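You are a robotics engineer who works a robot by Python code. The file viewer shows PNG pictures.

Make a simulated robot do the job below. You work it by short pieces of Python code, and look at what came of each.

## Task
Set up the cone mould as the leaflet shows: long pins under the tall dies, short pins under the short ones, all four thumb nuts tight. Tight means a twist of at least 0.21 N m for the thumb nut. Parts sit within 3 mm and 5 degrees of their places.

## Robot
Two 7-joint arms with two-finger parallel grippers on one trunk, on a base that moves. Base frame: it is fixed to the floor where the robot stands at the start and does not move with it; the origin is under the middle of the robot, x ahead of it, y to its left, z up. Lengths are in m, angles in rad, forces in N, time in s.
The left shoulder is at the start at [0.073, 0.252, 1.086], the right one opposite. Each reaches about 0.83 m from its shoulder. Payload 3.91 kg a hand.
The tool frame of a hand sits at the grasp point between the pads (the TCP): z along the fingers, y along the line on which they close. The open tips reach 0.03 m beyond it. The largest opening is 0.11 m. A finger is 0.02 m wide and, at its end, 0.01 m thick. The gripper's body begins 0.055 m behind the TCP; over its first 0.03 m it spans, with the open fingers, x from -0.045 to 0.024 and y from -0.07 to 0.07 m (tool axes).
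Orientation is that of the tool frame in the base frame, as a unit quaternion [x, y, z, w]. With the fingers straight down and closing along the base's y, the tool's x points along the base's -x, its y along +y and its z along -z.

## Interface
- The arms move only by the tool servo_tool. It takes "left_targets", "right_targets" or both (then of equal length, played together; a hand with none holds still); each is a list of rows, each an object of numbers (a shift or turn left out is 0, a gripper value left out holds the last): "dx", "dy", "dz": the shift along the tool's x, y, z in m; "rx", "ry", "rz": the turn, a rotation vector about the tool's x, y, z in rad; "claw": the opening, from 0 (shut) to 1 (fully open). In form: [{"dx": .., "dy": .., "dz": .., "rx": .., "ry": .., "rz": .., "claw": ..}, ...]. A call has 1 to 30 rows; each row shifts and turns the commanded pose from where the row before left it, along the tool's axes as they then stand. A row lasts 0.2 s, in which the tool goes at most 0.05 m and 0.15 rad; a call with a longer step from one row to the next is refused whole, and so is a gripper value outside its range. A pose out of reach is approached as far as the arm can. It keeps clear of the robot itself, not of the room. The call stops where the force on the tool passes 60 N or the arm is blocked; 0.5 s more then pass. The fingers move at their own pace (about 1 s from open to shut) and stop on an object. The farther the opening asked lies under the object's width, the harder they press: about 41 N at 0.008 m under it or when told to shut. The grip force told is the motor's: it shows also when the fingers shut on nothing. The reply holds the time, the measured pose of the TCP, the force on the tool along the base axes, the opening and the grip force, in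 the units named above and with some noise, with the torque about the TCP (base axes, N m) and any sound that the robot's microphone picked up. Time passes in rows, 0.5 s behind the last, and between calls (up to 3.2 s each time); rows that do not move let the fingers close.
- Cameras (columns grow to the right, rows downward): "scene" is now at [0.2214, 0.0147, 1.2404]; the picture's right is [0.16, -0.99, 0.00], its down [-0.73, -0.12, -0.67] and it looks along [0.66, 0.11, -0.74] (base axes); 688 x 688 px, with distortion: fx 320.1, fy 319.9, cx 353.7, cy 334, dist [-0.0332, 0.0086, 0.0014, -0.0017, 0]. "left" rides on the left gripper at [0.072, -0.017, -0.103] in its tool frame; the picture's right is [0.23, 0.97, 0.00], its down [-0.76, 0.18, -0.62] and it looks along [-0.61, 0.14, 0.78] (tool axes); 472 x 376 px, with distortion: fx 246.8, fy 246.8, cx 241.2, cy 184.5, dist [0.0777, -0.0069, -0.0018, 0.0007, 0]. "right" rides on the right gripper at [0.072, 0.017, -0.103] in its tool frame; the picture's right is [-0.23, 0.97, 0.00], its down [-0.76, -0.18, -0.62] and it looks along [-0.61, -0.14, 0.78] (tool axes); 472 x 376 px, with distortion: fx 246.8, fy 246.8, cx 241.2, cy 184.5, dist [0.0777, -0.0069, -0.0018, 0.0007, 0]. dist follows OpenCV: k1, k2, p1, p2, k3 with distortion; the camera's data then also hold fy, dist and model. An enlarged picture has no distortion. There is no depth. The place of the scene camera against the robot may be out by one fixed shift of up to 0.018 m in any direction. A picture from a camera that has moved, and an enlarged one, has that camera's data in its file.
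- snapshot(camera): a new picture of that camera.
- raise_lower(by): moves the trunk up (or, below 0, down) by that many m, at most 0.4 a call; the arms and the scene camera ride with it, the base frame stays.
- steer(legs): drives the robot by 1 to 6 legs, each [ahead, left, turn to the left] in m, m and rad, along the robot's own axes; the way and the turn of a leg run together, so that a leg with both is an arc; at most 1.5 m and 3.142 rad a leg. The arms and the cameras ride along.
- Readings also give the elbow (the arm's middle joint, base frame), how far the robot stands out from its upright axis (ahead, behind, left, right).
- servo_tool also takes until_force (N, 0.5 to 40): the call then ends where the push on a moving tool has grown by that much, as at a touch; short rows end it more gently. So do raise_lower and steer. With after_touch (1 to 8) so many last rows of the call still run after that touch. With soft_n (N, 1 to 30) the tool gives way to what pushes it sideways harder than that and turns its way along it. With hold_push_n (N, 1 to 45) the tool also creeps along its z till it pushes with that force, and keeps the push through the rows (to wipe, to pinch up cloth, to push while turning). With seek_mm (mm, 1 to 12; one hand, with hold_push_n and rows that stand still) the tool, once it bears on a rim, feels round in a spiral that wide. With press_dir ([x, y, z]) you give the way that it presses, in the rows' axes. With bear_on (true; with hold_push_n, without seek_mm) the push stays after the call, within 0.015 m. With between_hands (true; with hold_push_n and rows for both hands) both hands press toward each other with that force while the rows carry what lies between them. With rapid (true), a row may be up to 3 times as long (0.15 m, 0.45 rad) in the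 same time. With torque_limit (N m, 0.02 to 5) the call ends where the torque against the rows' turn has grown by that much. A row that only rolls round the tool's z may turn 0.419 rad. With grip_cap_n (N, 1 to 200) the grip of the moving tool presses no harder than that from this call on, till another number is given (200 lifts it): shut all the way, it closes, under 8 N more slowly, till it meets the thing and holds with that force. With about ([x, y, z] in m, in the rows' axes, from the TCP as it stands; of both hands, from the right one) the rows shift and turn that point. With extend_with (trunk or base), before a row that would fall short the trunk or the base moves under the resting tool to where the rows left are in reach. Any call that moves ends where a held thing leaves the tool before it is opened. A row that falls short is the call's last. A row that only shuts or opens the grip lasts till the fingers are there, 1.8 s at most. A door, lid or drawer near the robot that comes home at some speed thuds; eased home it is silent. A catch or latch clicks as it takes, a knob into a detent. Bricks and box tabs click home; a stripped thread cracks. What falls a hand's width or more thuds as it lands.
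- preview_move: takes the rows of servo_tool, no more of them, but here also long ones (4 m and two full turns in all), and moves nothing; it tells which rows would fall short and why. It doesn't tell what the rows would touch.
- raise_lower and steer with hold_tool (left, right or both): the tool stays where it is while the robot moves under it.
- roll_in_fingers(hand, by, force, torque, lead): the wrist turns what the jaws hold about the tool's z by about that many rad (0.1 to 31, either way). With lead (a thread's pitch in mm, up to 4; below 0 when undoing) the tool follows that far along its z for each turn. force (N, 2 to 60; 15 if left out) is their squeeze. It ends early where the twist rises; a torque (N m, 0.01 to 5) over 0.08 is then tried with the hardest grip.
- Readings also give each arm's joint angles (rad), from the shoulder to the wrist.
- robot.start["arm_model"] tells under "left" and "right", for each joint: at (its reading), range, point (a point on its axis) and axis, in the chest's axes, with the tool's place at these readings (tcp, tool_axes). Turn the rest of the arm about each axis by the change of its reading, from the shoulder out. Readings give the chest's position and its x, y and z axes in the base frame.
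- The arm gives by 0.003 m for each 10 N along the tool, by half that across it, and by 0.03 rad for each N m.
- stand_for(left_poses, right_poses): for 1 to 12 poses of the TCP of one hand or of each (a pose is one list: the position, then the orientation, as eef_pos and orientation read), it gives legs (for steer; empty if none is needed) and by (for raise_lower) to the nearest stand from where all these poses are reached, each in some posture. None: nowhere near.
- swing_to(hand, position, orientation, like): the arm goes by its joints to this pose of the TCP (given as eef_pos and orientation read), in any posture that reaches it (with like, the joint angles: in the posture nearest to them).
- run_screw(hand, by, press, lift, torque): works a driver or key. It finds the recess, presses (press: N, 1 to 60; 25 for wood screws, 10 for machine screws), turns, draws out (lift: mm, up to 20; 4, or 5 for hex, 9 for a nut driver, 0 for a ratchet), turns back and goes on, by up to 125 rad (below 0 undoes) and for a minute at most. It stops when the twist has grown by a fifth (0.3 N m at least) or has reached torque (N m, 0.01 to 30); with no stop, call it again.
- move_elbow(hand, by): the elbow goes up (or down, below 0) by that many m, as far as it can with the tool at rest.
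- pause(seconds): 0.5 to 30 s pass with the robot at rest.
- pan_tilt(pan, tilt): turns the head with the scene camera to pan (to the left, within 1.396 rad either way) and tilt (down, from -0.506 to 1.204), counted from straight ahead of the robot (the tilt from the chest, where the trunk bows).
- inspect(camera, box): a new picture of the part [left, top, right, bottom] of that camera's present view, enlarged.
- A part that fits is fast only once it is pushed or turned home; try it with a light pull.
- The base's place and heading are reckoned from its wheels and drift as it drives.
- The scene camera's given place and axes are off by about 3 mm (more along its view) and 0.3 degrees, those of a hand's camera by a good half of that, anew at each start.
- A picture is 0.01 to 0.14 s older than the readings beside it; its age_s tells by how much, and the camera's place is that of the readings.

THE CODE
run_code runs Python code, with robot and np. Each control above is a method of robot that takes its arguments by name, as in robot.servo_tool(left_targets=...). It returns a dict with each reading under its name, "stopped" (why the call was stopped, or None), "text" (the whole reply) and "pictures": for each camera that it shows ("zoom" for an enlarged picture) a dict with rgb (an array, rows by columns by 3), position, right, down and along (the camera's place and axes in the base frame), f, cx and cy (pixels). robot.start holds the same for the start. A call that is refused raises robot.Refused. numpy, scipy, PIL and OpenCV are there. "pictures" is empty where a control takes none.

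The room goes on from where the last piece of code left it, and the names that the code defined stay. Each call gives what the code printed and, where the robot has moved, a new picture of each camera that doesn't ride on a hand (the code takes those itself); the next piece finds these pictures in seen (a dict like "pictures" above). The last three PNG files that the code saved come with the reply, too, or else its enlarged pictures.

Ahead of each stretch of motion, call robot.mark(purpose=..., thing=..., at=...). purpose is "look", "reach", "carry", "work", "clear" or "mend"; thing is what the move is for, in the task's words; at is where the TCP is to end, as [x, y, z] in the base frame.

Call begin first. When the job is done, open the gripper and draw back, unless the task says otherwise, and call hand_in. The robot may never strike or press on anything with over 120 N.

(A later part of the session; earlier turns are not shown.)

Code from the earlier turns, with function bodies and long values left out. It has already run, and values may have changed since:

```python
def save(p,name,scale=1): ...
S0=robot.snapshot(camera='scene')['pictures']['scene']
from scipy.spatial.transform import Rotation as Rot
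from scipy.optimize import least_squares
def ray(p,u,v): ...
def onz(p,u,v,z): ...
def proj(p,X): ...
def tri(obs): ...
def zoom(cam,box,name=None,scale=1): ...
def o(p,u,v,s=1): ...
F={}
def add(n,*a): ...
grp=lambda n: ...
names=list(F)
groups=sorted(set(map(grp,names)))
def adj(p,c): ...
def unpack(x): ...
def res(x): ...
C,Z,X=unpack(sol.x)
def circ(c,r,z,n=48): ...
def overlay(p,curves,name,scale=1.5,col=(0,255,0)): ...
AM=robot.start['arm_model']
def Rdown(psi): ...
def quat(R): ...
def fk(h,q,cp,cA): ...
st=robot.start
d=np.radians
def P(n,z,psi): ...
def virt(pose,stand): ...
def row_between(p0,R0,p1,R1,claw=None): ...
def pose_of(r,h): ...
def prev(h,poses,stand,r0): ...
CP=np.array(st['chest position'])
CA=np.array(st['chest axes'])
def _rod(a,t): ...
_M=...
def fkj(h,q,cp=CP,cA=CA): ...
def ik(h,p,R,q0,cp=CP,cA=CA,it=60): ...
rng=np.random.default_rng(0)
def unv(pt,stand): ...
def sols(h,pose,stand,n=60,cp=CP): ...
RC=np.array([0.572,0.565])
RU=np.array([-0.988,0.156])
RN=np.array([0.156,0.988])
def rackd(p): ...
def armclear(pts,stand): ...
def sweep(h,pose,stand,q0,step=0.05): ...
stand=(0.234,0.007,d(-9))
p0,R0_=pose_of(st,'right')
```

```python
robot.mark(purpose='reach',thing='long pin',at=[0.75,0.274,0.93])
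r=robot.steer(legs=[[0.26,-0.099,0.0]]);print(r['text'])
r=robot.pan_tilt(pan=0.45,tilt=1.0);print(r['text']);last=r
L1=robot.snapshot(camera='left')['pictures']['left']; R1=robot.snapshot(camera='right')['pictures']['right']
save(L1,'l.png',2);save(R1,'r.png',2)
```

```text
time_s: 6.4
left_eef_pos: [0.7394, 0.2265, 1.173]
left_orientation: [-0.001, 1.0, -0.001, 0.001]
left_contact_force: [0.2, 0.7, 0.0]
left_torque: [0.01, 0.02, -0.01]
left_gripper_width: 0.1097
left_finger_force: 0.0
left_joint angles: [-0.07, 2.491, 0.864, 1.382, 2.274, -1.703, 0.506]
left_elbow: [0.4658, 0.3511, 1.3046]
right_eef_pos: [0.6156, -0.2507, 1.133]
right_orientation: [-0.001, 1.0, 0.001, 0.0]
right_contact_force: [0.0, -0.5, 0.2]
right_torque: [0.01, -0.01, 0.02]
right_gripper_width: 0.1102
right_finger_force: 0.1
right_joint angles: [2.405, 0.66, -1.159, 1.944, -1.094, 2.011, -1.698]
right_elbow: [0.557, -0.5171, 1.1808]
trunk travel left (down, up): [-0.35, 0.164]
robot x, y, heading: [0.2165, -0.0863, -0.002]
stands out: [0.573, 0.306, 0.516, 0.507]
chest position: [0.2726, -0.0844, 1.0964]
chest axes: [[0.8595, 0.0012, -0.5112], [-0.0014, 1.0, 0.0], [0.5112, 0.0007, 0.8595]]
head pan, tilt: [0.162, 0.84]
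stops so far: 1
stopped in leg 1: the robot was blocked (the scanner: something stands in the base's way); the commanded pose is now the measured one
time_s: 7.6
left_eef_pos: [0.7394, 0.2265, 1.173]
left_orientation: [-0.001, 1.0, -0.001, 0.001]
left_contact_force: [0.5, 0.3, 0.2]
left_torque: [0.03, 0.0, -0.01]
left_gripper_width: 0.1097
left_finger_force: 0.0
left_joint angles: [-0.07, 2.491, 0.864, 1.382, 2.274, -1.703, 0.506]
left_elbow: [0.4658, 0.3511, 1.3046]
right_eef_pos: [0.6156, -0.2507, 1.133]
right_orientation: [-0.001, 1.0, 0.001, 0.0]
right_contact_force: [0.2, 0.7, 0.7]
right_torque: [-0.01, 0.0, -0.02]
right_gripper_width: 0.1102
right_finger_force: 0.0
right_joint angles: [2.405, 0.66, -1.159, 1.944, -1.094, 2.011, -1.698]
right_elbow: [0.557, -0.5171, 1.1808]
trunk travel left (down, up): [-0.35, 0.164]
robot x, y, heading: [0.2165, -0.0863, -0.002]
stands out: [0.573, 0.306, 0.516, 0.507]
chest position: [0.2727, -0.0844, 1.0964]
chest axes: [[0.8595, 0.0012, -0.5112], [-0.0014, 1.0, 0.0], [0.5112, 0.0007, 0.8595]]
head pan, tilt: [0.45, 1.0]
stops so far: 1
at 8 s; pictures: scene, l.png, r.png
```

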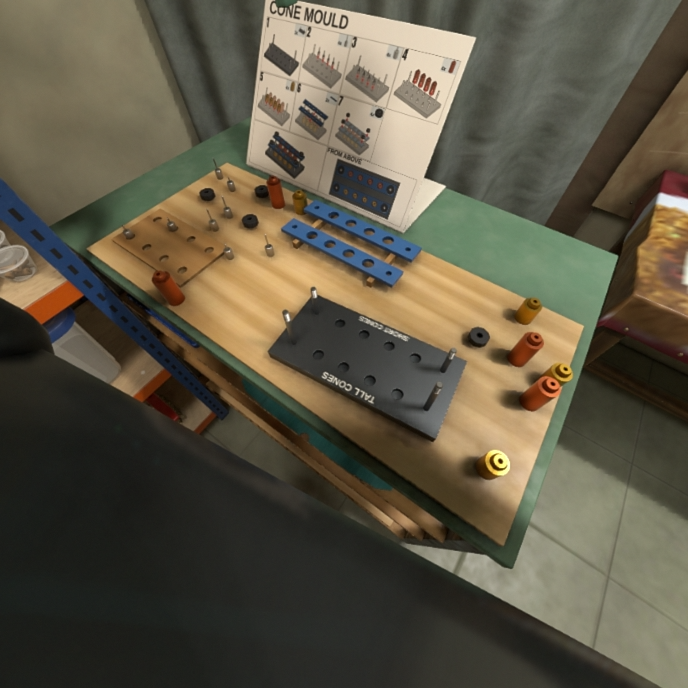

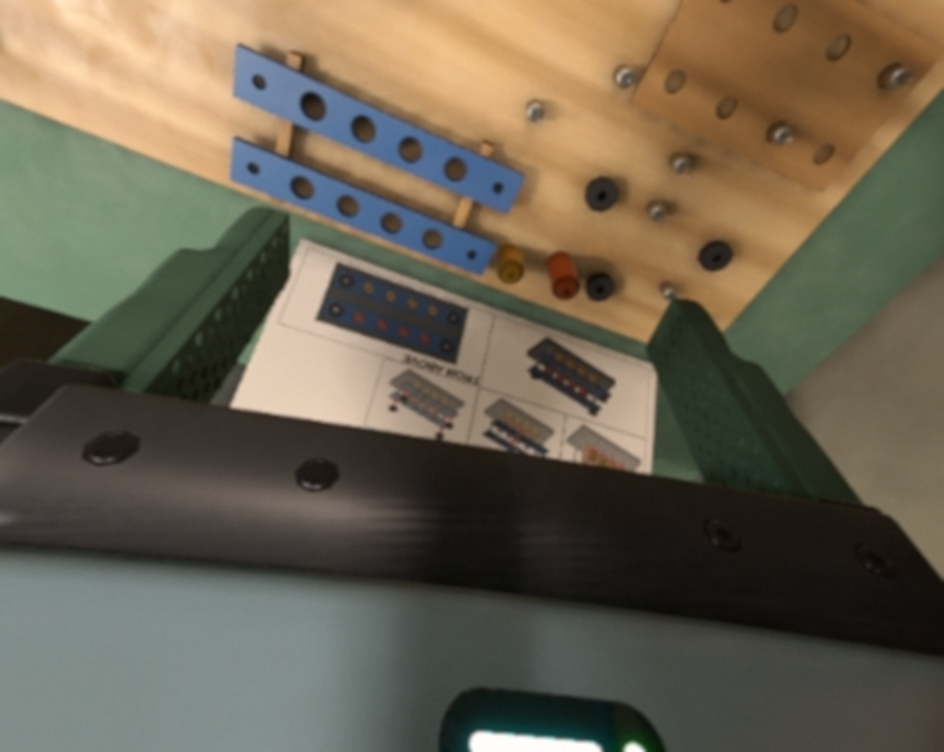

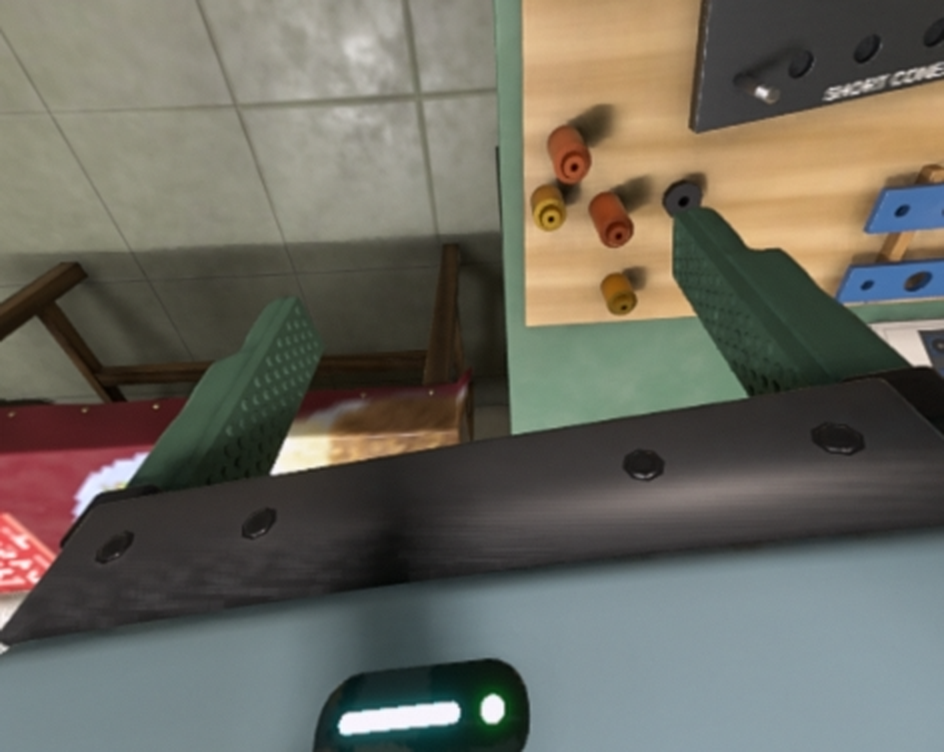

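```python
robot.mark(purpose='reach',thing='long pin',at=[0.75,0.274,0.93])
r=robot.steer(legs=[[0.0,0.0,-0.17]]);print(r['text']);last=r
L1=robot.snapshot(camera='left')['pictures']['left']; R1=robot.snapshot(camera='right')['pictures']['right'];S1=robot.snapshot(camera='scene')['pictures']['scene']
save(L1,'l.png',2);save(R1,'r.png',2)
```

```text
time_s: 8.8
left_eef_pos: [0.7849, 0.1321, 1.1745]
left_orientation: [0.085, 0.996, -0.001, 0.0]
left_contact_force: [0.5, -0.4, 0.2]
left_torque: [-0.01, -0.05, -0.01]
left_gripper_width: 0.1097
left_finger_force: 0.0
left_joint angles: [-0.07, 2.491, 0.864, 1.381, 2.274, -1.703, 0.506]
left_elbow: [0.5336, 0.3057, 1.3012]
right_eef_pos: [0.582, -0.3154, 1.1325]
right_orientation: [0.085, 0.996, 0.0, 0.0]
right_contact_force: [-0.2, -0.3, 0.0]
right_torque: [0.0, -0.01, 0.01]
right_gripper_width: 0.1102
right_finger_force: 0.1
right_joint angles: [2.405, 0.66, -1.159, 1.944, -1.094, 2.009, -1.698]
right_elbow: [0.4756, -0.5688, 1.1771]
trunk travel left (down, up): [-0.35, 0.164]
robot x, y, heading: [0.2177, -0.0841, -0.168]
stands out: [0.574, 0.306, 0.516, 0.507]
chest position: [0.2717, -0.0933, 1.0967]
chest axes: [[0.8472, -0.1446, -0.5111], [0.1681, 0.9858, -0.0002], [0.5039, -0.0858, 0.8595]]
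head pan, tilt: [0.45, 1.0]
stops so far: 1
at 9 s; pictures: scene, l.png, r.png
```

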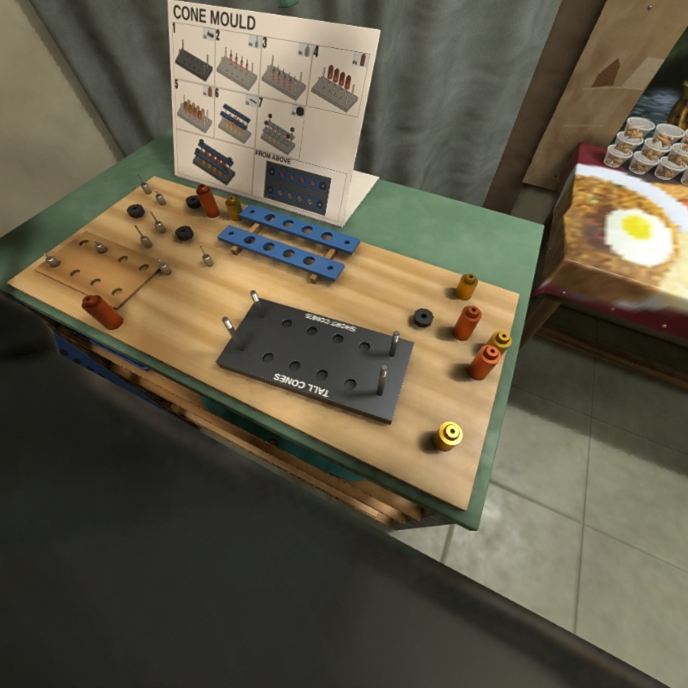

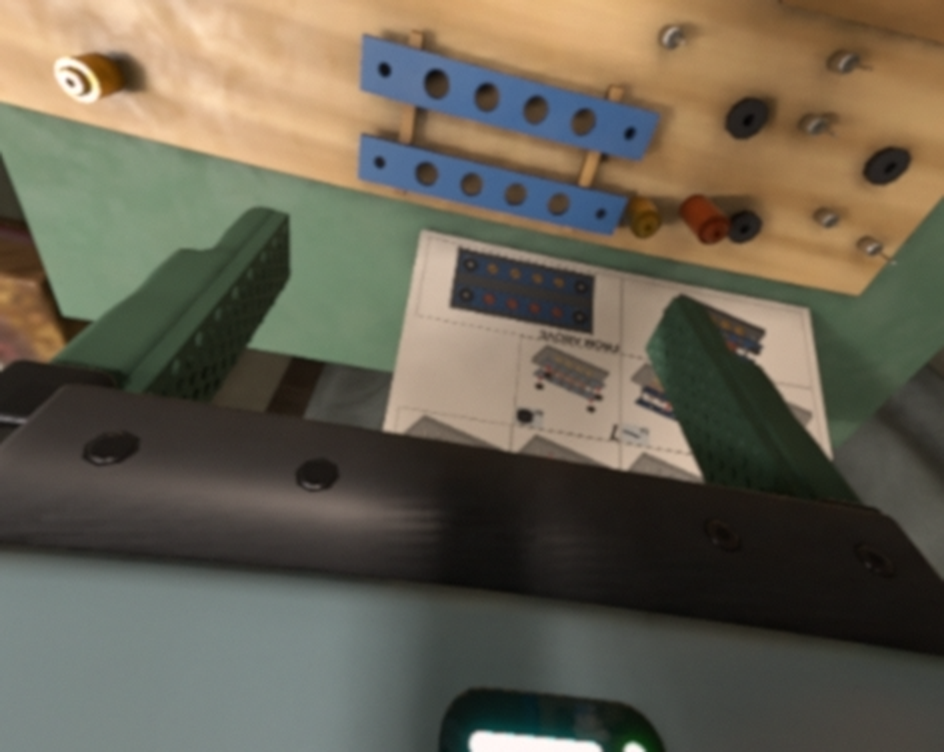

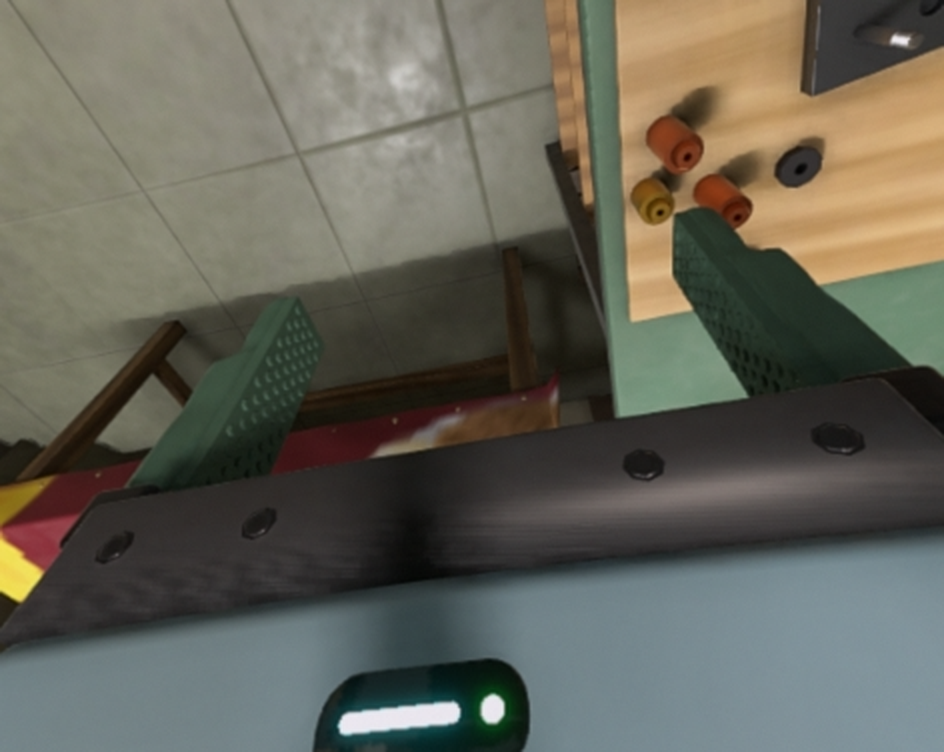

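```python
ys1=zoom('scene',[210,255,420,440],'z1.png',1.5)
ys2=zoom('scene',[30,160,260,345],'z2.png',1.5)
ys3=zoom('scene',[370,265,540,465],'z3.png',1.5)
yl1=zoom('left',[170,0,330,125]);yl2=zoom('left',[305,0,472,140]);yr1=zoom('right',[305,0,472,130])
```

```text
at 9 s; pictures: z1.png, z2.png, z3.png
```

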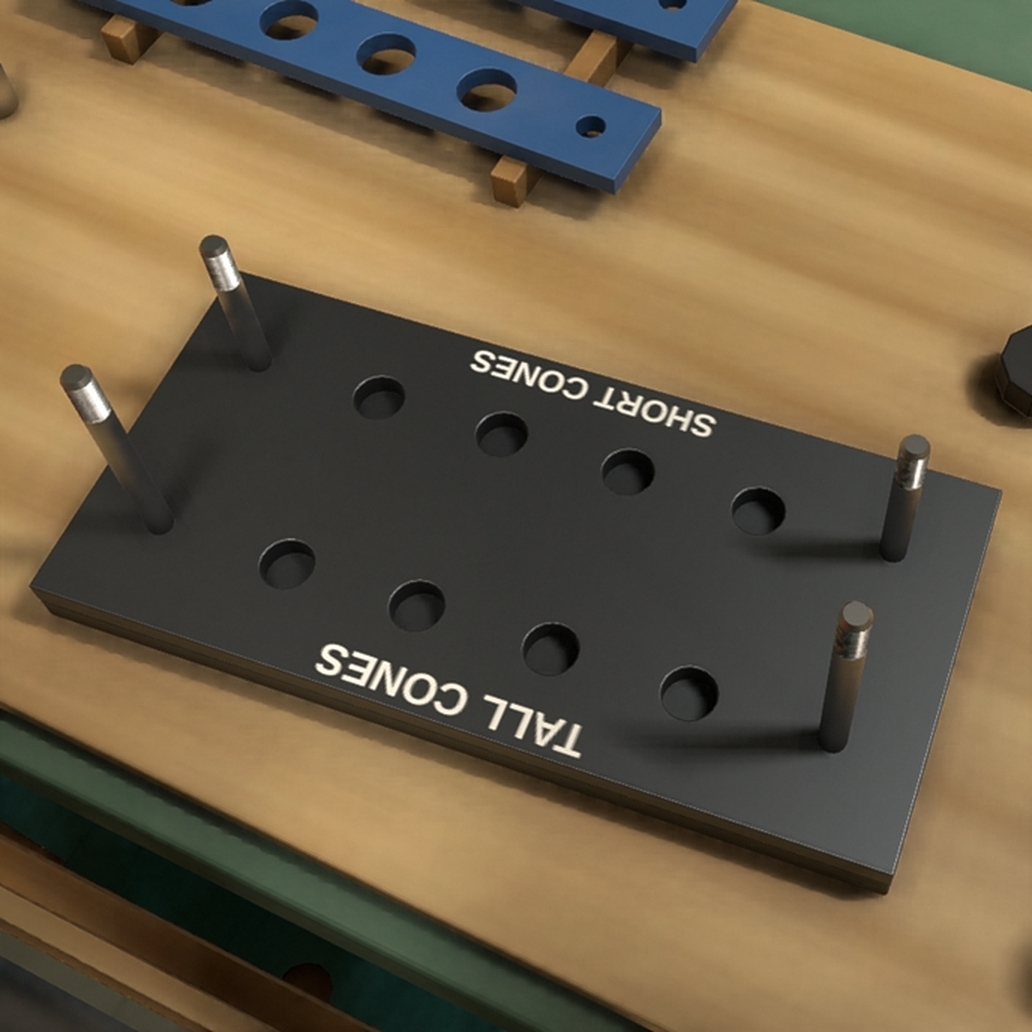

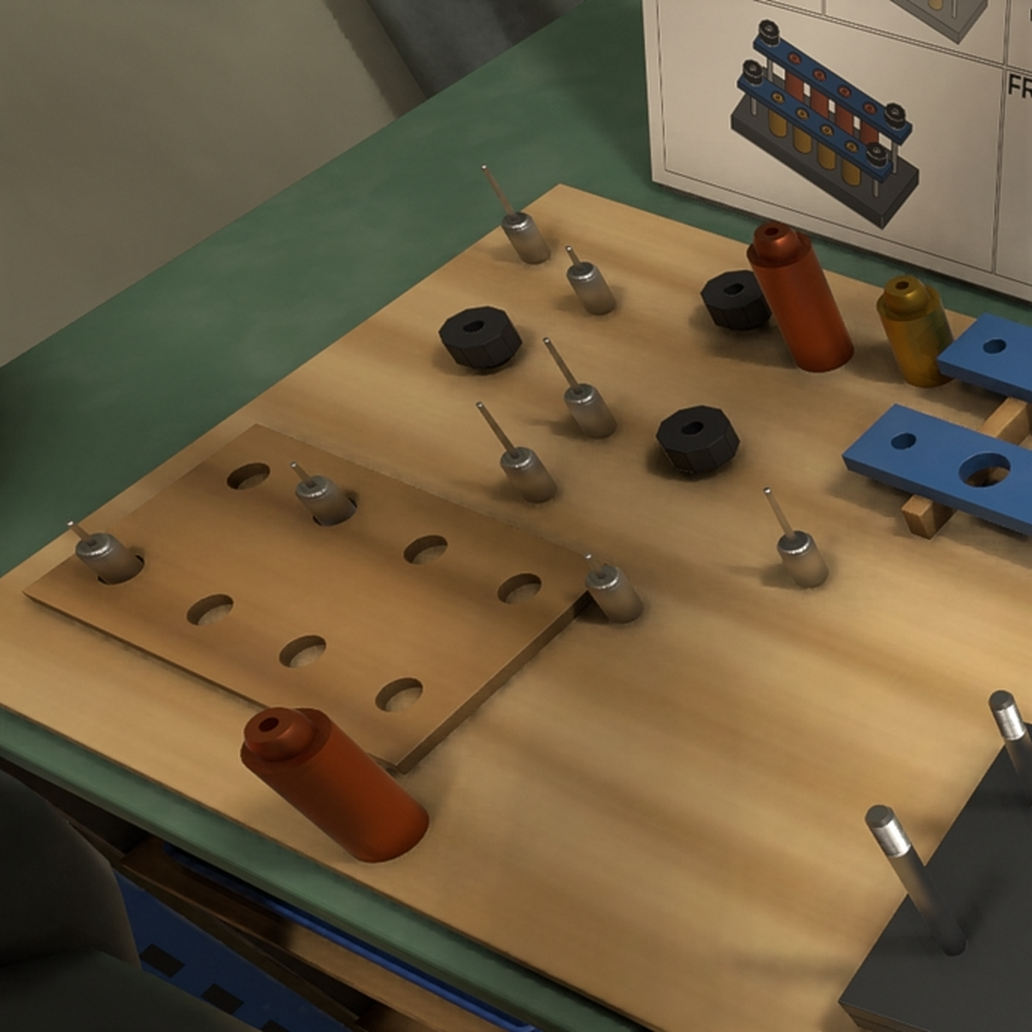

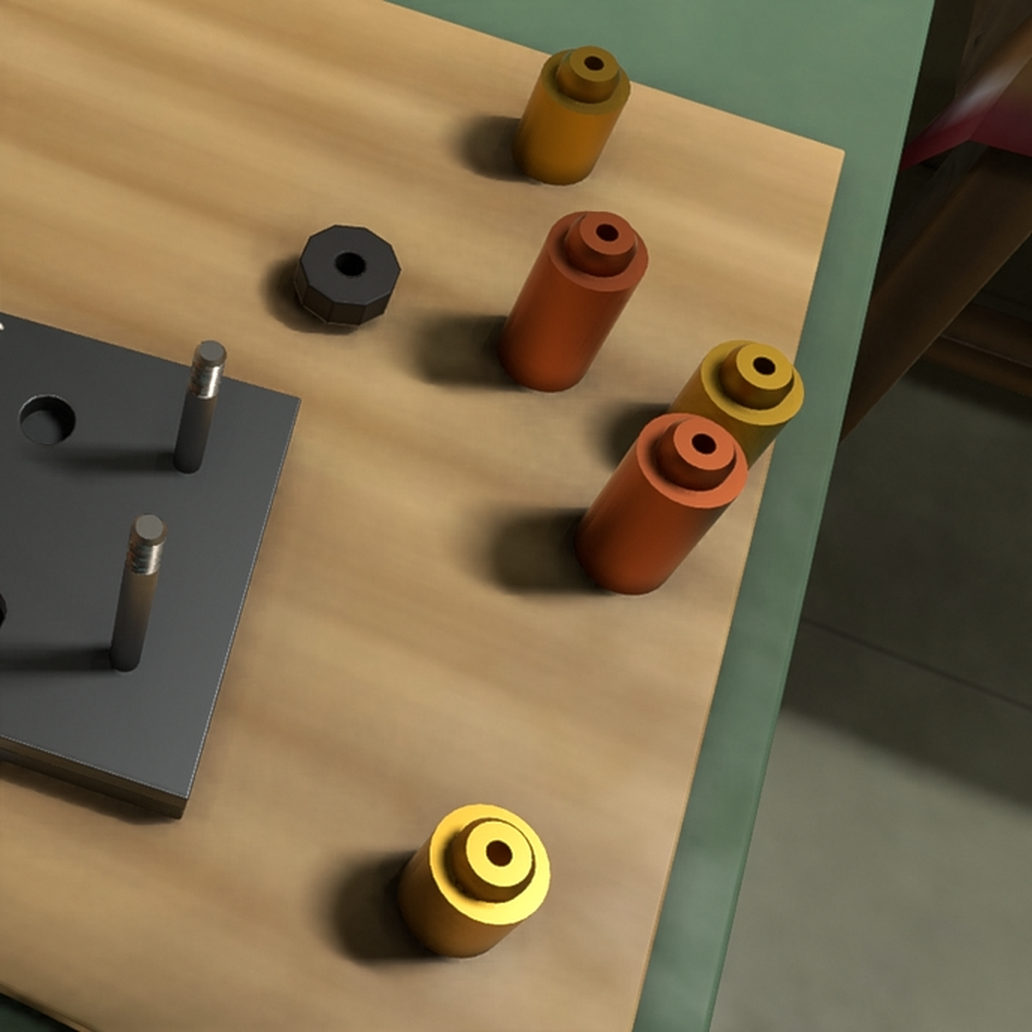

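```python
save(yl1,'z1.png',2);save(yl2,'z2.png',2);save(yr1,'z3.png',2)
```

```text
at 9 s; pictures: z1.png, z2.png, z3.png
```

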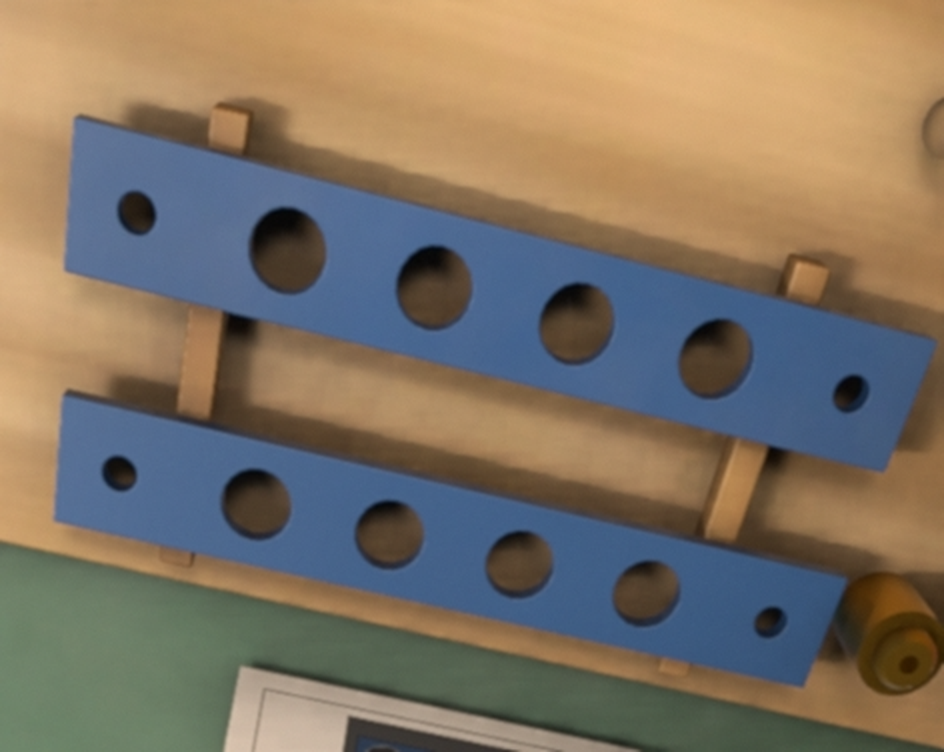

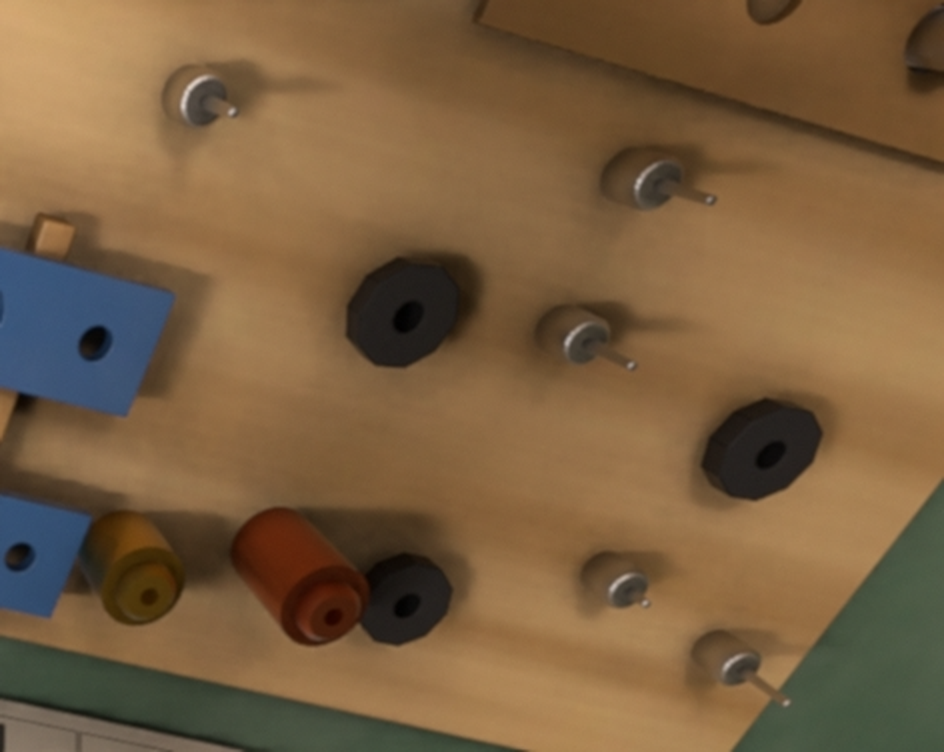

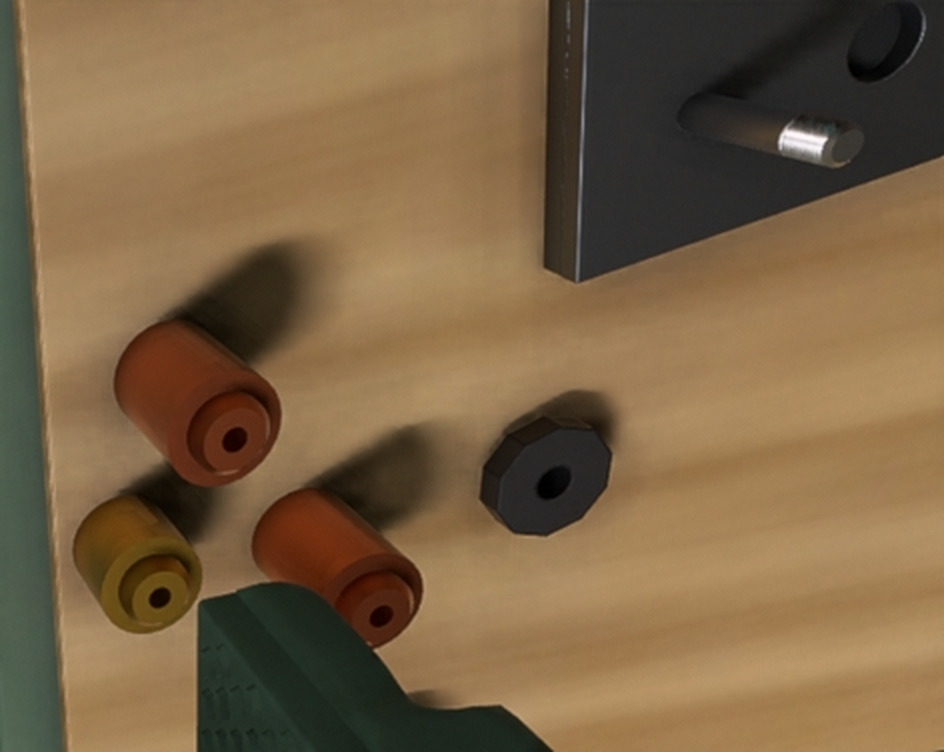

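```python
OBS=[]  # (view id, cam, name, pic,u,v)
for n in names:
    for c,(p,u,v) in F[n]: OBS.append((c+'0',c,n,p,u,v))
def obs(view,p,sc,**k):
    for n,(u,v) in k.items(): OBS.append((view,view[0],n,*o(p,u,v,sc)))
obs('s1',ys1,1.5,T0=(286.5,563.5),T1=(416.5,605.5),T2=(551,649),T3=(689.5,693),S0=(379,397.5),S1=(501.5,434.5),S2=(628,472),S3=(758.5,511),uL=(76,375),vL=(213,245),uR=(856,614),vR=(915,446),cNL=(30,586),cNR=(891,876),cFR=(1002,491),B1R=(590.5,126.5))
obs('s1',ys2,1.5,D1=(269,724),D2=(772,231),d1=(904,285),N1=(693,428),N2=(733,290),N3=(474,326),P1=(767,490),P2=(480,405),P3=(546.5,340.5),P4=(484.5,167.5),p1=(589,557),p2=(568.5,249),p3=(294,466),p4=(72,525),B1L=(903,441),B2L=(994,346),k1=(519,588),k2=(425,549.5),k3=(248,476),k4=(210,609.5),k5=(302.5,651))
obs('s1',ys3,1.5,d4=(594,63.5),D4=(607.5,232.5),d3=(764,366),D3=(704,443.5),d2=(499,853),N4=(349.5,264))
obs('l1',yl1,2,B1R=(136.5,213),B1L=(850.5,393),B2R=(119,473),B2L=(770,622))
obs('l1',yl2,2,P1=(232,111),P2=(711,199.5),P3=(631,365),P4=(785,702),p2=(646,603),N1=(408,316),N2=(407,605),N3=(771,455),D2=(332,617),d1=(149,596))
obs('r1',yr1,2,D3=(234,439),d3=(160,597),D4=(381,615),N4=(554,482),vR=(848,144),cFR=(578,281),S3=(886.5,41))
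PLM={**{'T%d'%i:(-.03,.06-.04*i) for i in range(4)},**{'S%d'%i:(.03,.06-.04*i) for i in range(4)},'uL':(-.03,.1),'uR':(-.03,-.1),'vL':(.03,.1),'vR':(.03,-.1)}
def R2(t): return np.array([[np.cos(t),-np.sin(t)],[np.sin(t),np.cos(t)]])
def camadj(p,m,e=None,shift=None):
    B=np.array([p['right'],p['down'],p['along']],float).T
    U,_,Vt=np.linalg.svd(B);B=U@Vt
    pos=np.array(p['position'],float)+B@m[:3];B=B@Rot.from_rotvec(m[3:]).as_matrix()
    if e is not None: pos=pos+e[:3];B=Rot.from_rotvec(e[3:]).as_matrix()@B
    if shift is not None: pos=pos+shift
    q=dict(p);q['position']=pos;q['right'],q['down'],q['along']=B.T;return q
free=[n for n in names if n not in PLM]
def bundle(scale_sig=0.01,verbose=True):
    views=sorted({b[0] for b in OBS})
    def unp(x):
        i=0;M={c:x[6*k:6*k+6] for k,c in enumerate('slr')};i=18
        dr=x[i:i+3];pl=x[i+3:i+7];i+=7
        E={v:x[i+6*k:i+6*k+6] for k,v in enumerate(views)};i+=6*len(views)
        Zs=dict(zip(groups,x[i:i+len(groups)]));i+=len(groups)
        xy=x[i:].reshape(-1,2);Y={n:np.r_[xy[k],Zs[grp(n)]] for k,n in enumerate(free)}
        for n,a in PLM.items(): Y[n]=np.r_[pl[:2]+R2(pl[2])@np.array(a)*pl[3],Zs[grp(n)]]
        return M,dr,pl,E,Zs,Y
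    def res(x):
        M,dr,pl,E,Zs,Y=unp(x);r=[];cache={}
        for vw,c,n,p,u,v in OBS:
            if id(p) not in cache: cache[id(p)]=camadj(p,M[c],E[vw])
            Xn=Y[n]
            if vw[1:]=='0': Xn=np.r_[R2(dr[2])@Xn[:2]+dr[:2],Xn[2]]
            r+=list((proj(cache[id(p)],Xn)-[u,v])/p['f']/(0.0005 if c=='s' else 0.0008))
        r+=list(M['s']/np.r_[[.01]*3,[.004]*3])+list(M['l']/np.r_[[.0012]*3,[.002]*3])+list(M['r']/np.r_[[.0012]*3,[.002]*3])
        for vw in views: r+=list(E[vw]/(np.r_[[.003]*3,[.002]*3] if vw=='s0' else np.r_[[.0005]*3,[.0015]*3]))
        r+=list(dr/[.01,.01,.02])+[(pl[3]-1)/scale_sig]
        return np.array(r)
    x0=np.r_[np.zeros(21),[.6277,.029,-.052,1],np.zeros(6*len(views)),[Z[g] for g in groups],np.array([X[n][:2] for n in free]).ravel()]
    s=least_squares(res,x0,x_scale=1e-3);out=unp(s.x)
    if verbose:
        print('rms',np.sqrt(np.mean(s.fun**2)),np.abs(s.fun).max(),OBS[np.abs(s.fun[:2*len(OBS)]).argmax()//2][:3]);print(*out[:4],{k:round(float(v),4) for k,v in out[4].items()},sep='\n')
    return out
M,dr,pl,E,Zs,Y=bundle()
for n in Y: print(n,Y[n],(Y[n]-X[n]).round(4))
```

```text
rms 0.5885817344708042 3.49726123519934 ('l0', 'l', 'p2')
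{'s': array([-0.002 ,  0.0025,  0.0126, -0.0047,  0.0048, -0.0003]), 'l': array([ 0.0001, -0.0006,  0.0001,  0.001 , -0.0006, -0.0016]), 'r': array([-0.0001,  0.0007, -0.0003, -0.0004,  0.0003,  0.001 ])}
[0.0024 0.0004 0.0016]
[ 0.6244  0.0277 -0.0532  1.0028]
{'l0': array([ 0.    , -0.    ,  0.0004,  0.0005, -0.0005,  0.0014]), 'l1': array([-0.0001,  0.0001, -0.0005, -0.0013,  0.0011, -0.0009]), 'r0': array([-0.    ,  0.    ,  0.0002,  0.0009,  0.0003, -0.0013]), 'r1': array([ 0.0001, -0.0001, -0.0001, -0.0005, -0.0005,  0.001 ]), 's0': array([-0.0012,  0.0003, -0.0015, -0.0009, -0.0002,  0.    ]), 's1': array([ 0.    ,  0.    ,  0.    , -0.0003,  0.0006, -0.0004])}
{'B': 0.8287, 'D': 0.8668, 'N': 0.8229, 'P': 0.8525, 'd': 0.8487, 'k': 0.8129, 'p': 0.8372, 'pl': 0.8242, 'u': 0.8979, 'v': 0.8798}
D1 [0.5943 0.3533 0.8668] [-0.0021 -0.0021  0.0015]
D2 [0.8752 0.3382 0.8668] [-0.0028 -0.0028  0.0015]
d1 [0.8795 0.2859 0.8487] [-0.0032 -0.0028  0.0017]
N1 [0.7979 0.3501 0.8229] [-0.0029 -0.0028  0.0018]
N2 [0.8868 0.3846 0.8229] [-0.0036 -0.003   0.0018]
N3 [0.8306 0.4811 0.8229] [-0.0027 -0.0032  0.0018]
P1 [0.7471 0.2715 0.8525] [-0.0028 -0.0023  0.0015]
P2 [0.7588 0.4056 0.8525] [-0.0024 -0.0028  0.0015]
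P3 [0.8009 0.4047 0.8525] [-0.0031 -0.0031  0.0015]
P4 [0.9007 0.5071 0.8525] [-0.003  -0.0037  0.0015]
p1 [0.7097 0.3321 0.8372] [-0.0021 -0.0023  0.0008]
p2 [0.8753 0.4547 0.8372] [-0.0008 -0.0021  0.0008]
p3 [0.7209 0.4735 0.8372] [-0.002  -0.0025  0.0008]
p4 [0.6695 0.532  0.8372] [-0.0018 -0.0029  0.0008]
B1L [0.8098 0.2562 0.8287] [-0.0029 -0.0023  0.0016]
B2L [0.8764 0.2473 0.8287] [-0.0031 -0.0024  0.0016]
B1R [0.7778 0.0583 0.8287] [-0.0026 -0.0019  0.0016]
B2R [0.8444 0.0493 0.8287] [-0.0032 -0.0019  0.0016]
k1 [0.705  0.3747 0.8129] [-0.0024 -0.0025  0.0017]
k2 [0.7128 0.424  0.8129] [-0.0023 -0.0027  0.0017]
k3 [0.729  0.5229 0.8129] [-0.0024 -0.0031  0.0017]
k4 [0.6615 0.483  0.8129] [-0.002  -0.0029  0.0017]
k5 [0.6535 0.4336 0.8129] [-0.002  -0.0027  0.0017]
d2 [ 0.5569 -0.1629  0.8487] [-0.0031 -0.0007  0.0017]
d3 [ 0.7062 -0.2163  0.8487] [-0.0035 -0.0007  0.0017]
d4 [ 0.8033 -0.1636  0.8487] [-0.0037 -0.0012  0.0017]
D3 [ 0.6651 -0.196   0.8668] [-0.0032 -0.001   0.0015]
D4 [ 0.7242 -0.168   0.8668] [-0.0033 -0.0012  0.0015]
N4 [ 0.7284 -0.1066  0.8229] [-0.0033 -0.001   0.0018]
cNR [ 0.5578 -0.0938  0.8242] [-0.0035 -0.0007  0.002 ]
cFR [ 0.6774 -0.1005  0.8242] [-0.0036 -0.0011  0.002 ]
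cNL [0.5713 0.1558 0.8242] [-0.0027 -0.0018  0.002 ]
cFL [0.6906 0.1494 0.8242] [-0.0032 -0.002   0.002 ]
T0 [0.5976 0.0894 0.8242] [-0.0028 -0.0013  0.002 ]
T1 [0.5954 0.0493 0.8242] [-0.0031 -0.0013  0.002 ]
T2 [0.5933 0.0093 0.8242] [-0.0031 -0.0012  0.002 ]
T3 [ 0.5912 -0.0308  0.8242] [-0.0032 -0.0011  0.002 ]
S0 [0.6577 0.0862 0.8242] [-0.0032 -0.0015  0.002 ]
S1 [0.6555 0.0461 0.8242] [-0.0034 -0.0014  0.002 ]
S2 [0.6534 0.0061 0.8242] [-0.0033 -0.0013  0.002 ]
S3 [ 0.6513 -0.034   0.8242] [-0.0033 -0.0011  0.002 ]
uL [0.5997 0.1294 0.8979] [-0.0024 -0.0017  0.0013]
uR [ 0.589  -0.0709  0.8979] [-0.0026 -0.0012  0.0013]
vL [0.6598 0.1262 0.8798] [-0.0037 -0.0021  0.002 ]
vR [ 0.6491 -0.0741  0.8798] [-0.0035 -0.0009  0.002 ]
at 9 s; pictures: none, as the robot has not moved
```

```python
def toolcam(h):
    p,R=pose_of(last,h);return p,R
for h,pic in(('left',L1),('right',R1)):
    p,R=pose_of(last,h);cur=[]
    for sg in(-1,1):
        for z in (0.03,0.01,-0.01):
            cur.append(np.array([[.01,.055*sg,z],[.01,.065*sg,z],[-.01,.065*sg,z],[-.01,.055*sg,z],[.01,.055*sg,z]])@R.T+p)
    overlay(pic,cur,h[0]+'.png',2.2)
p,R=pose_of(st,'left');cur=[]
for sg in(-1,1):
    for z in (0.03,0.01,-0.01,-0.03,-0.055):
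        cur.append(np.array([[.01,.055*sg,z],[.01,.065*sg,z],[-.01,.065*sg,z],[-.01,.055*sg,z],[.01,.055*sg,z]])@R.T+p)
q=camadj(S0,M['s'],E['s0']);q['rgb']=S0['rgb'][:180,:220];overlay(q,cur,'z1.png',4)
CP1=np.array(last['chest position']);CA1=np.array(last['chest axes'])
def sweepw(h,p,R,q0,step=0.05):
    rg=_M[h][3];q,pts=ik(h,p,R,q0,CP1,CA1,it=200)
    if q is None: return []
    out=[]
    for sg in(-1,1):
        qq=q.copy();prevn=None;o_=[]
        for _ in range(120):
            t,Rt,pts,axs=fkj(h,qq,CP1,CA1);J=np.r_[np.cross(axs,t-pts).T,axs.T];n=np.linalg.svd(J)[2][-1]
            n=n*(np.sign(n@prevn) if prevn is not None else sg*np.sign(n[2]));prevn=n
            o_.append((qq,pts));q2=qq+step*n
            if np.any(q2<rg[:,0]) or np.any(q2>rg[:,1]): break
            qq,_p=ik(h,p,R,q2,CP1,CA1)
            if qq is None: break
        out=o_[::-1] if sg<0 else out+o_[1:]
    return out
W0=(0,0,0)
for n,z,psi in [('P1',.90,-30),('T0',.86,-93),('T0',.93,-93),('T3',.86,-93),('uL',.96,-93),('p3',.85,0),('p4',.85,0),('N2',.85,0),('p2',.85,0)]:
    sw=sweepw('left',np.r_[Y[n][:2],z],Rdown(d(psi)),[2.1,0.9,-1.8,1.8,1.5,-1.3,0.5]);print(n,z,len(sw))
    for q,pts in sw[::max(1,len(sw)//4)]: print('    ',q.round(2),pts[3].round(3),round(armclear(pts,W0),3))
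```

```text
P1 0.9 61
     [ 2.9   1.19 -2.55  1.85  1.78 -1.29  0.14] [0.495 0.432 1.168] 0.069
     [ 2.47  1.31 -1.99  1.85  1.64 -1.48  0.17] [0.492 0.444 1.115] 0.057
     [ 2.    1.33 -1.43  1.85  1.55 -1.61  0.17] [0.492 0.445 1.079] 0.056
     [ 1.54  1.27 -0.87  1.85  1.45 -1.75  0.16] [0.494 0.44  1.037] 0.061
     [ 1.18  1.07 -0.35  1.85  1.26 -2.01  0.1 ] [0.502 0.414 0.968] 0.085
T0 0.86 56
     [ 2.84  0.77 -2.56  2.44  1.6  -0.92 -0.05] [0.568 0.335 1.235] 0.156
     [ 2.48  1.   -2.14  2.44  1.51 -1.26 -0.05] [0.567 0.381 1.146] 0.109
     [ 2.05  1.07 -1.66  2.44  1.45 -1.51 -0.08] [0.56  0.395 1.074] 0.095
     [ 1.61  1.04 -1.17  2.44  1.39 -1.74 -0.11] [0.55  0.391 1.005] 0.1
T0 0.93 47
     [ 2.94  0.9  -2.38  2.44  1.83 -1.15 -0.17] [0.536 0.368 1.238] 0.125
     [ 2.63  1.03 -2.02  2.44  1.75 -1.38 -0.11] [0.55  0.39  1.174] 0.102
     [ 2.29  1.07 -1.64  2.44  1.7  -1.56 -0.08] [0.558 0.396 1.118] 0.095
     [ 1.95  1.05 -1.26  2.44  1.65 -1.74 -0.07] [0.564 0.391 1.065] 0.099
     [ 1.62  0.95 -0.89  2.44  1.6  -1.96 -0.05] [0.567 0.374 1.004] 0.116
T3 0.86 57
     [ 2.93  0.1  -2.56  2.29  2.   -0.5   0.02] [0.575 0.129 1.313] 0.361
     [ 2.68  0.39 -2.29  2.29  1.72 -0.89  0.2 ] [0.622 0.21  1.241] 0.284
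     [ 2.32  0.58 -1.92  2.29  1.56 -1.28  0.23] [0.643 0.26  1.139] 0.238
     [ 1.92  0.63 -1.5   2.29  1.42 -1.64  0.2 ] [0.638 0.274 1.034] 0.223
     [ 1.52  0.54 -1.1   2.29  1.27 -1.99  0.11] [0.609 0.254 0.932] 0.238
uL 0.96 44
     [ 2.94  1.13 -2.24  2.44  1.86 -1.4  -0.29] [0.501 0.419 1.194] 0.08
     [ 2.6   1.2  -1.85  2.44  1.82 -1.55 -0.24] [0.513 0.426 1.148] 0.072
     [ 2.24  1.21 -1.46  2.44  1.78 -1.69 -0.21] [0.522 0.425 1.108] 0.071
     [ 1.89  1.17 -1.07  2.44  1.75 -1.83 -0.18] [0.532 0.419 1.067] 0.076
p3 0.85 110
     [ 2.95  1.58 -2.55  1.51  1.57 -1.44  0.11] [0.415 0.476 1.081] 0.024
     [ 1.99  1.57 -1.6   1.51  1.58 -1.43  0.11] [0.415 0.476 1.082] 0.024
     [ 1.04  1.58 -0.64  1.51  1.58 -1.43  0.11] [0.415 0.476 1.084] 0.024
     [ 0.24  1.86 -0.17  1.51  1.9  -1.13  0.05] [0.438 0.459 1.163] 0.032
     [-0.1   2.37 -0.5   1.51  2.82 -0.71 -0.46] [0.526 0.366 1.254] 0.097
p4 0.85 88
     [ 2.95  1.8  -2.34  1.49  1.4  -1.62 -0.07] [0.365 0.48  1.031] -0.012
     [ 2.1   1.72 -1.7   1.49  1.58 -1.43 -0.06] [0.368 0.484 1.083] -0.013
     [ 1.26  1.75 -1.03  1.49  1.73 -1.29 -0.07] [0.376 0.481 1.122] -0.012
     [ 0.45  1.98 -0.61  1.49  2.13 -0.97 -0.2 ] [0.417 0.455 1.199] -0.0
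N2 0.85 141
     [ 2.44  0.85 -2.57  0.88  2.25 -1.19 -0.04] [0.596 0.349 1.138] 0.143
     [ 1.86  0.97 -1.24  0.88  1.39 -1.58  0.06] [0.578 0.373 1.044] 0.117
     [ 1.51  0.63 -0.01  0.88  0.38 -1.92 -0.23] [0.599 0.306 0.96 ] 0.186
     [ 1.74  0.22  0.98  0.88 -0.85 -1.8  -0.74] [0.647 0.197 0.988] 0.293
     [ 2.24  0.19  2.05  0.88 -2.01 -1.28 -0.81] [0.662 0.187 1.116] 0.301
p2 0.85 140
     [ 2.35  0.89 -2.54  0.67  2.3  -1.26 -0.25] [0.592 0.359 1.116] 0.132
     [ 1.87  0.98 -1.2   0.67  1.36 -1.57 -0.17] [0.577 0.375 1.047] 0.116
     [ 1.6   0.7   0.05  0.67  0.28 -1.83 -0.41] [0.6   0.325 0.989] 0.166
     [ 1.83  0.39  1.12  0.67 -0.97 -1.69 -0.79] [0.642 0.253 1.019] 0.242
at 9 s; pictures: l.png, r.png, z1.png
```

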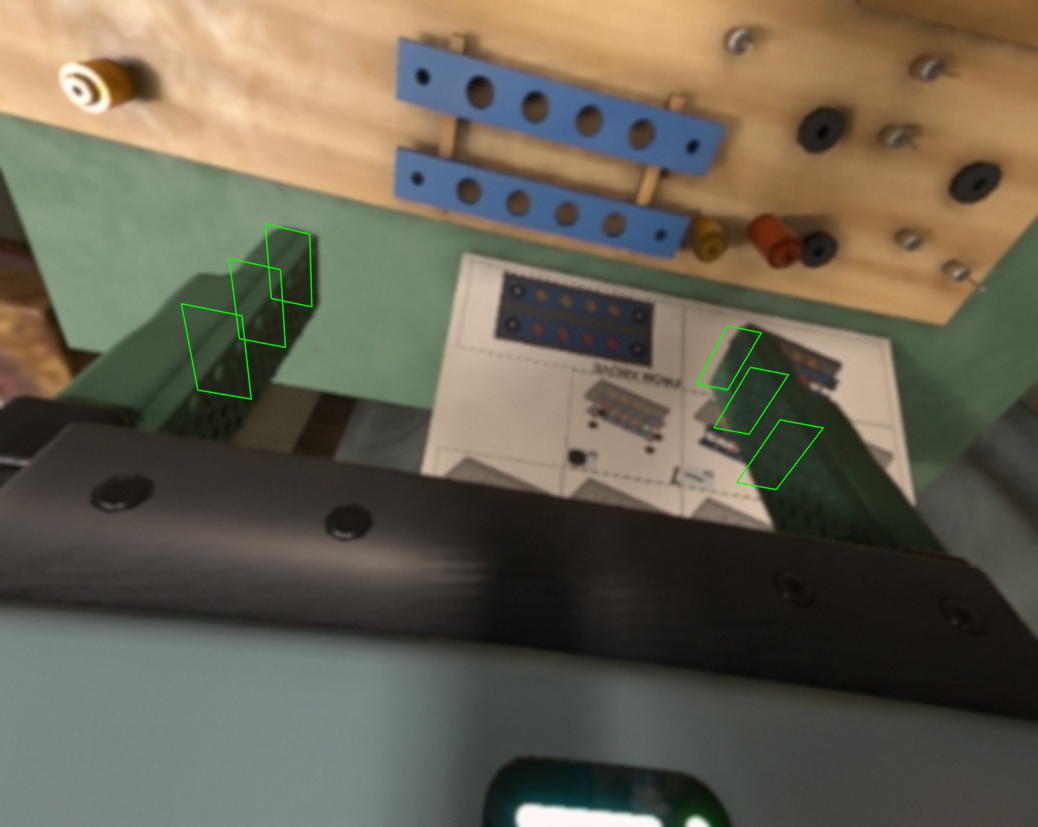

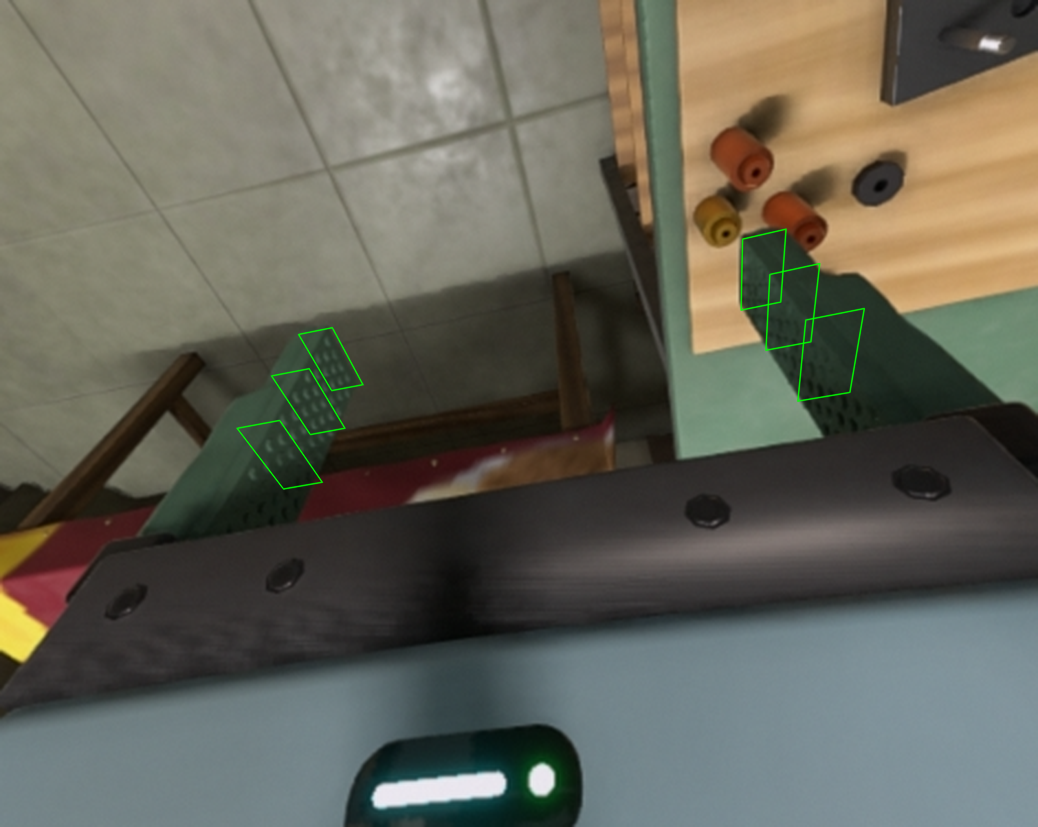

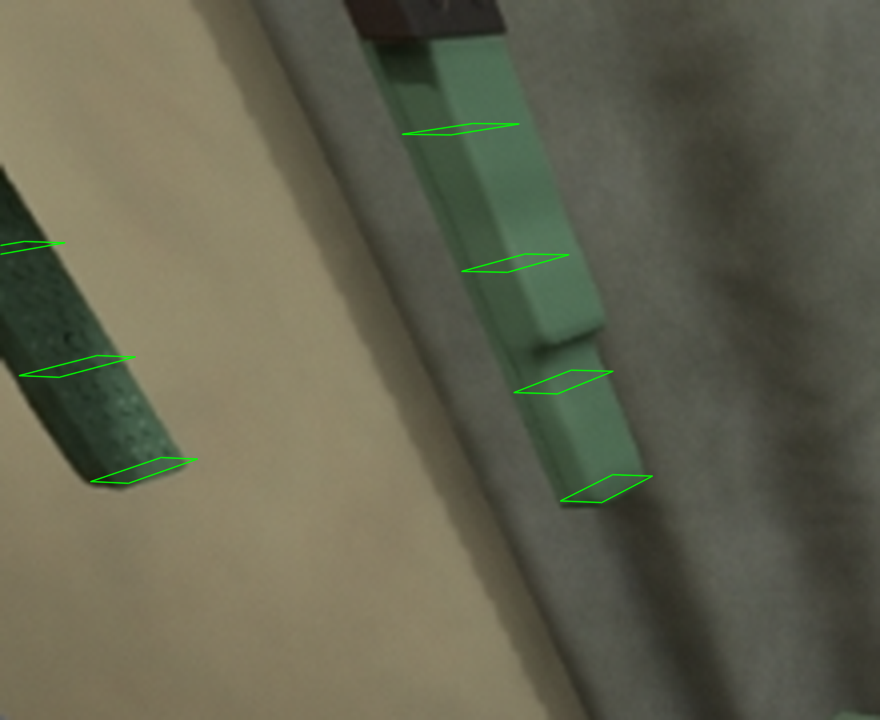

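```python
ZB=0.8087;ZP=0.8247
ph=np.r_[Y['P1'][:2],0.905];Rh=Rdown(d(-40))
qg,pts=ik('left',ph,Rh,[2.3,1.3,-1.8,1.85,1.6,-1.5,0],CP1,CA1);print(qg)
q0=np.array(last['left_joint angles'])
for t in np.linspace(0,1,11):
    p,R,pts,_=fkj('left',q0+t*(qg-q0),CP1,CA1);print(round(t,1),p.round(3),R[:,2].round(2),pts[3].round(3),round(armclear(pts,W0),3))
```

```text
[ 2.3188  1.3218 -1.7927  1.8526  1.6157 -1.5404 -0.0049]
0.0 [0.784 0.133 1.174] [-0. -0. -1.] [0.534 0.304 1.304] 0.189
0.1 [0.772 0.241 1.193] [ 0.08  0.06 -1.  ] [0.48  0.349 1.312] 0.153
0.2 [0.742 0.337 1.187] [ 0.12  0.07 -0.99] [0.429 0.39  1.299] 0.12
0.3 [0.708 0.41  1.156] [ 0.12  0.04 -0.99] [0.388 0.426 1.27 ] 0.09
0.4 [0.683 0.453 1.103] [ 0.1  -0.02 -0.99] [0.362 0.453 1.228] 0.049
0.5 [0.672 0.464 1.042] [ 0.07 -0.09 -0.99] [0.354 0.472 1.182] 0.026
0.6 [0.677 0.445 0.984] [ 0.04 -0.16 -0.99] [0.363 0.481 1.138] 0.026
0.7 [0.693 0.407 0.94 ] [ 0.   -0.19 -0.98] [0.387 0.481 1.105] 0.036
0.8 [0.713 0.357 0.913] [-0.02 -0.17 -0.98] [0.421 0.474 1.086] 0.038
0.9 [0.732 0.309 0.902] [-0.03 -0.11 -0.99] [0.458 0.461 1.086] 0.045
1.0 [0.747 0.272 0.905] [-0.  0. -1.] [0.492 0.445 1.103] 0.056
at 9 s; pictures: none, as the robot has not moved
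```

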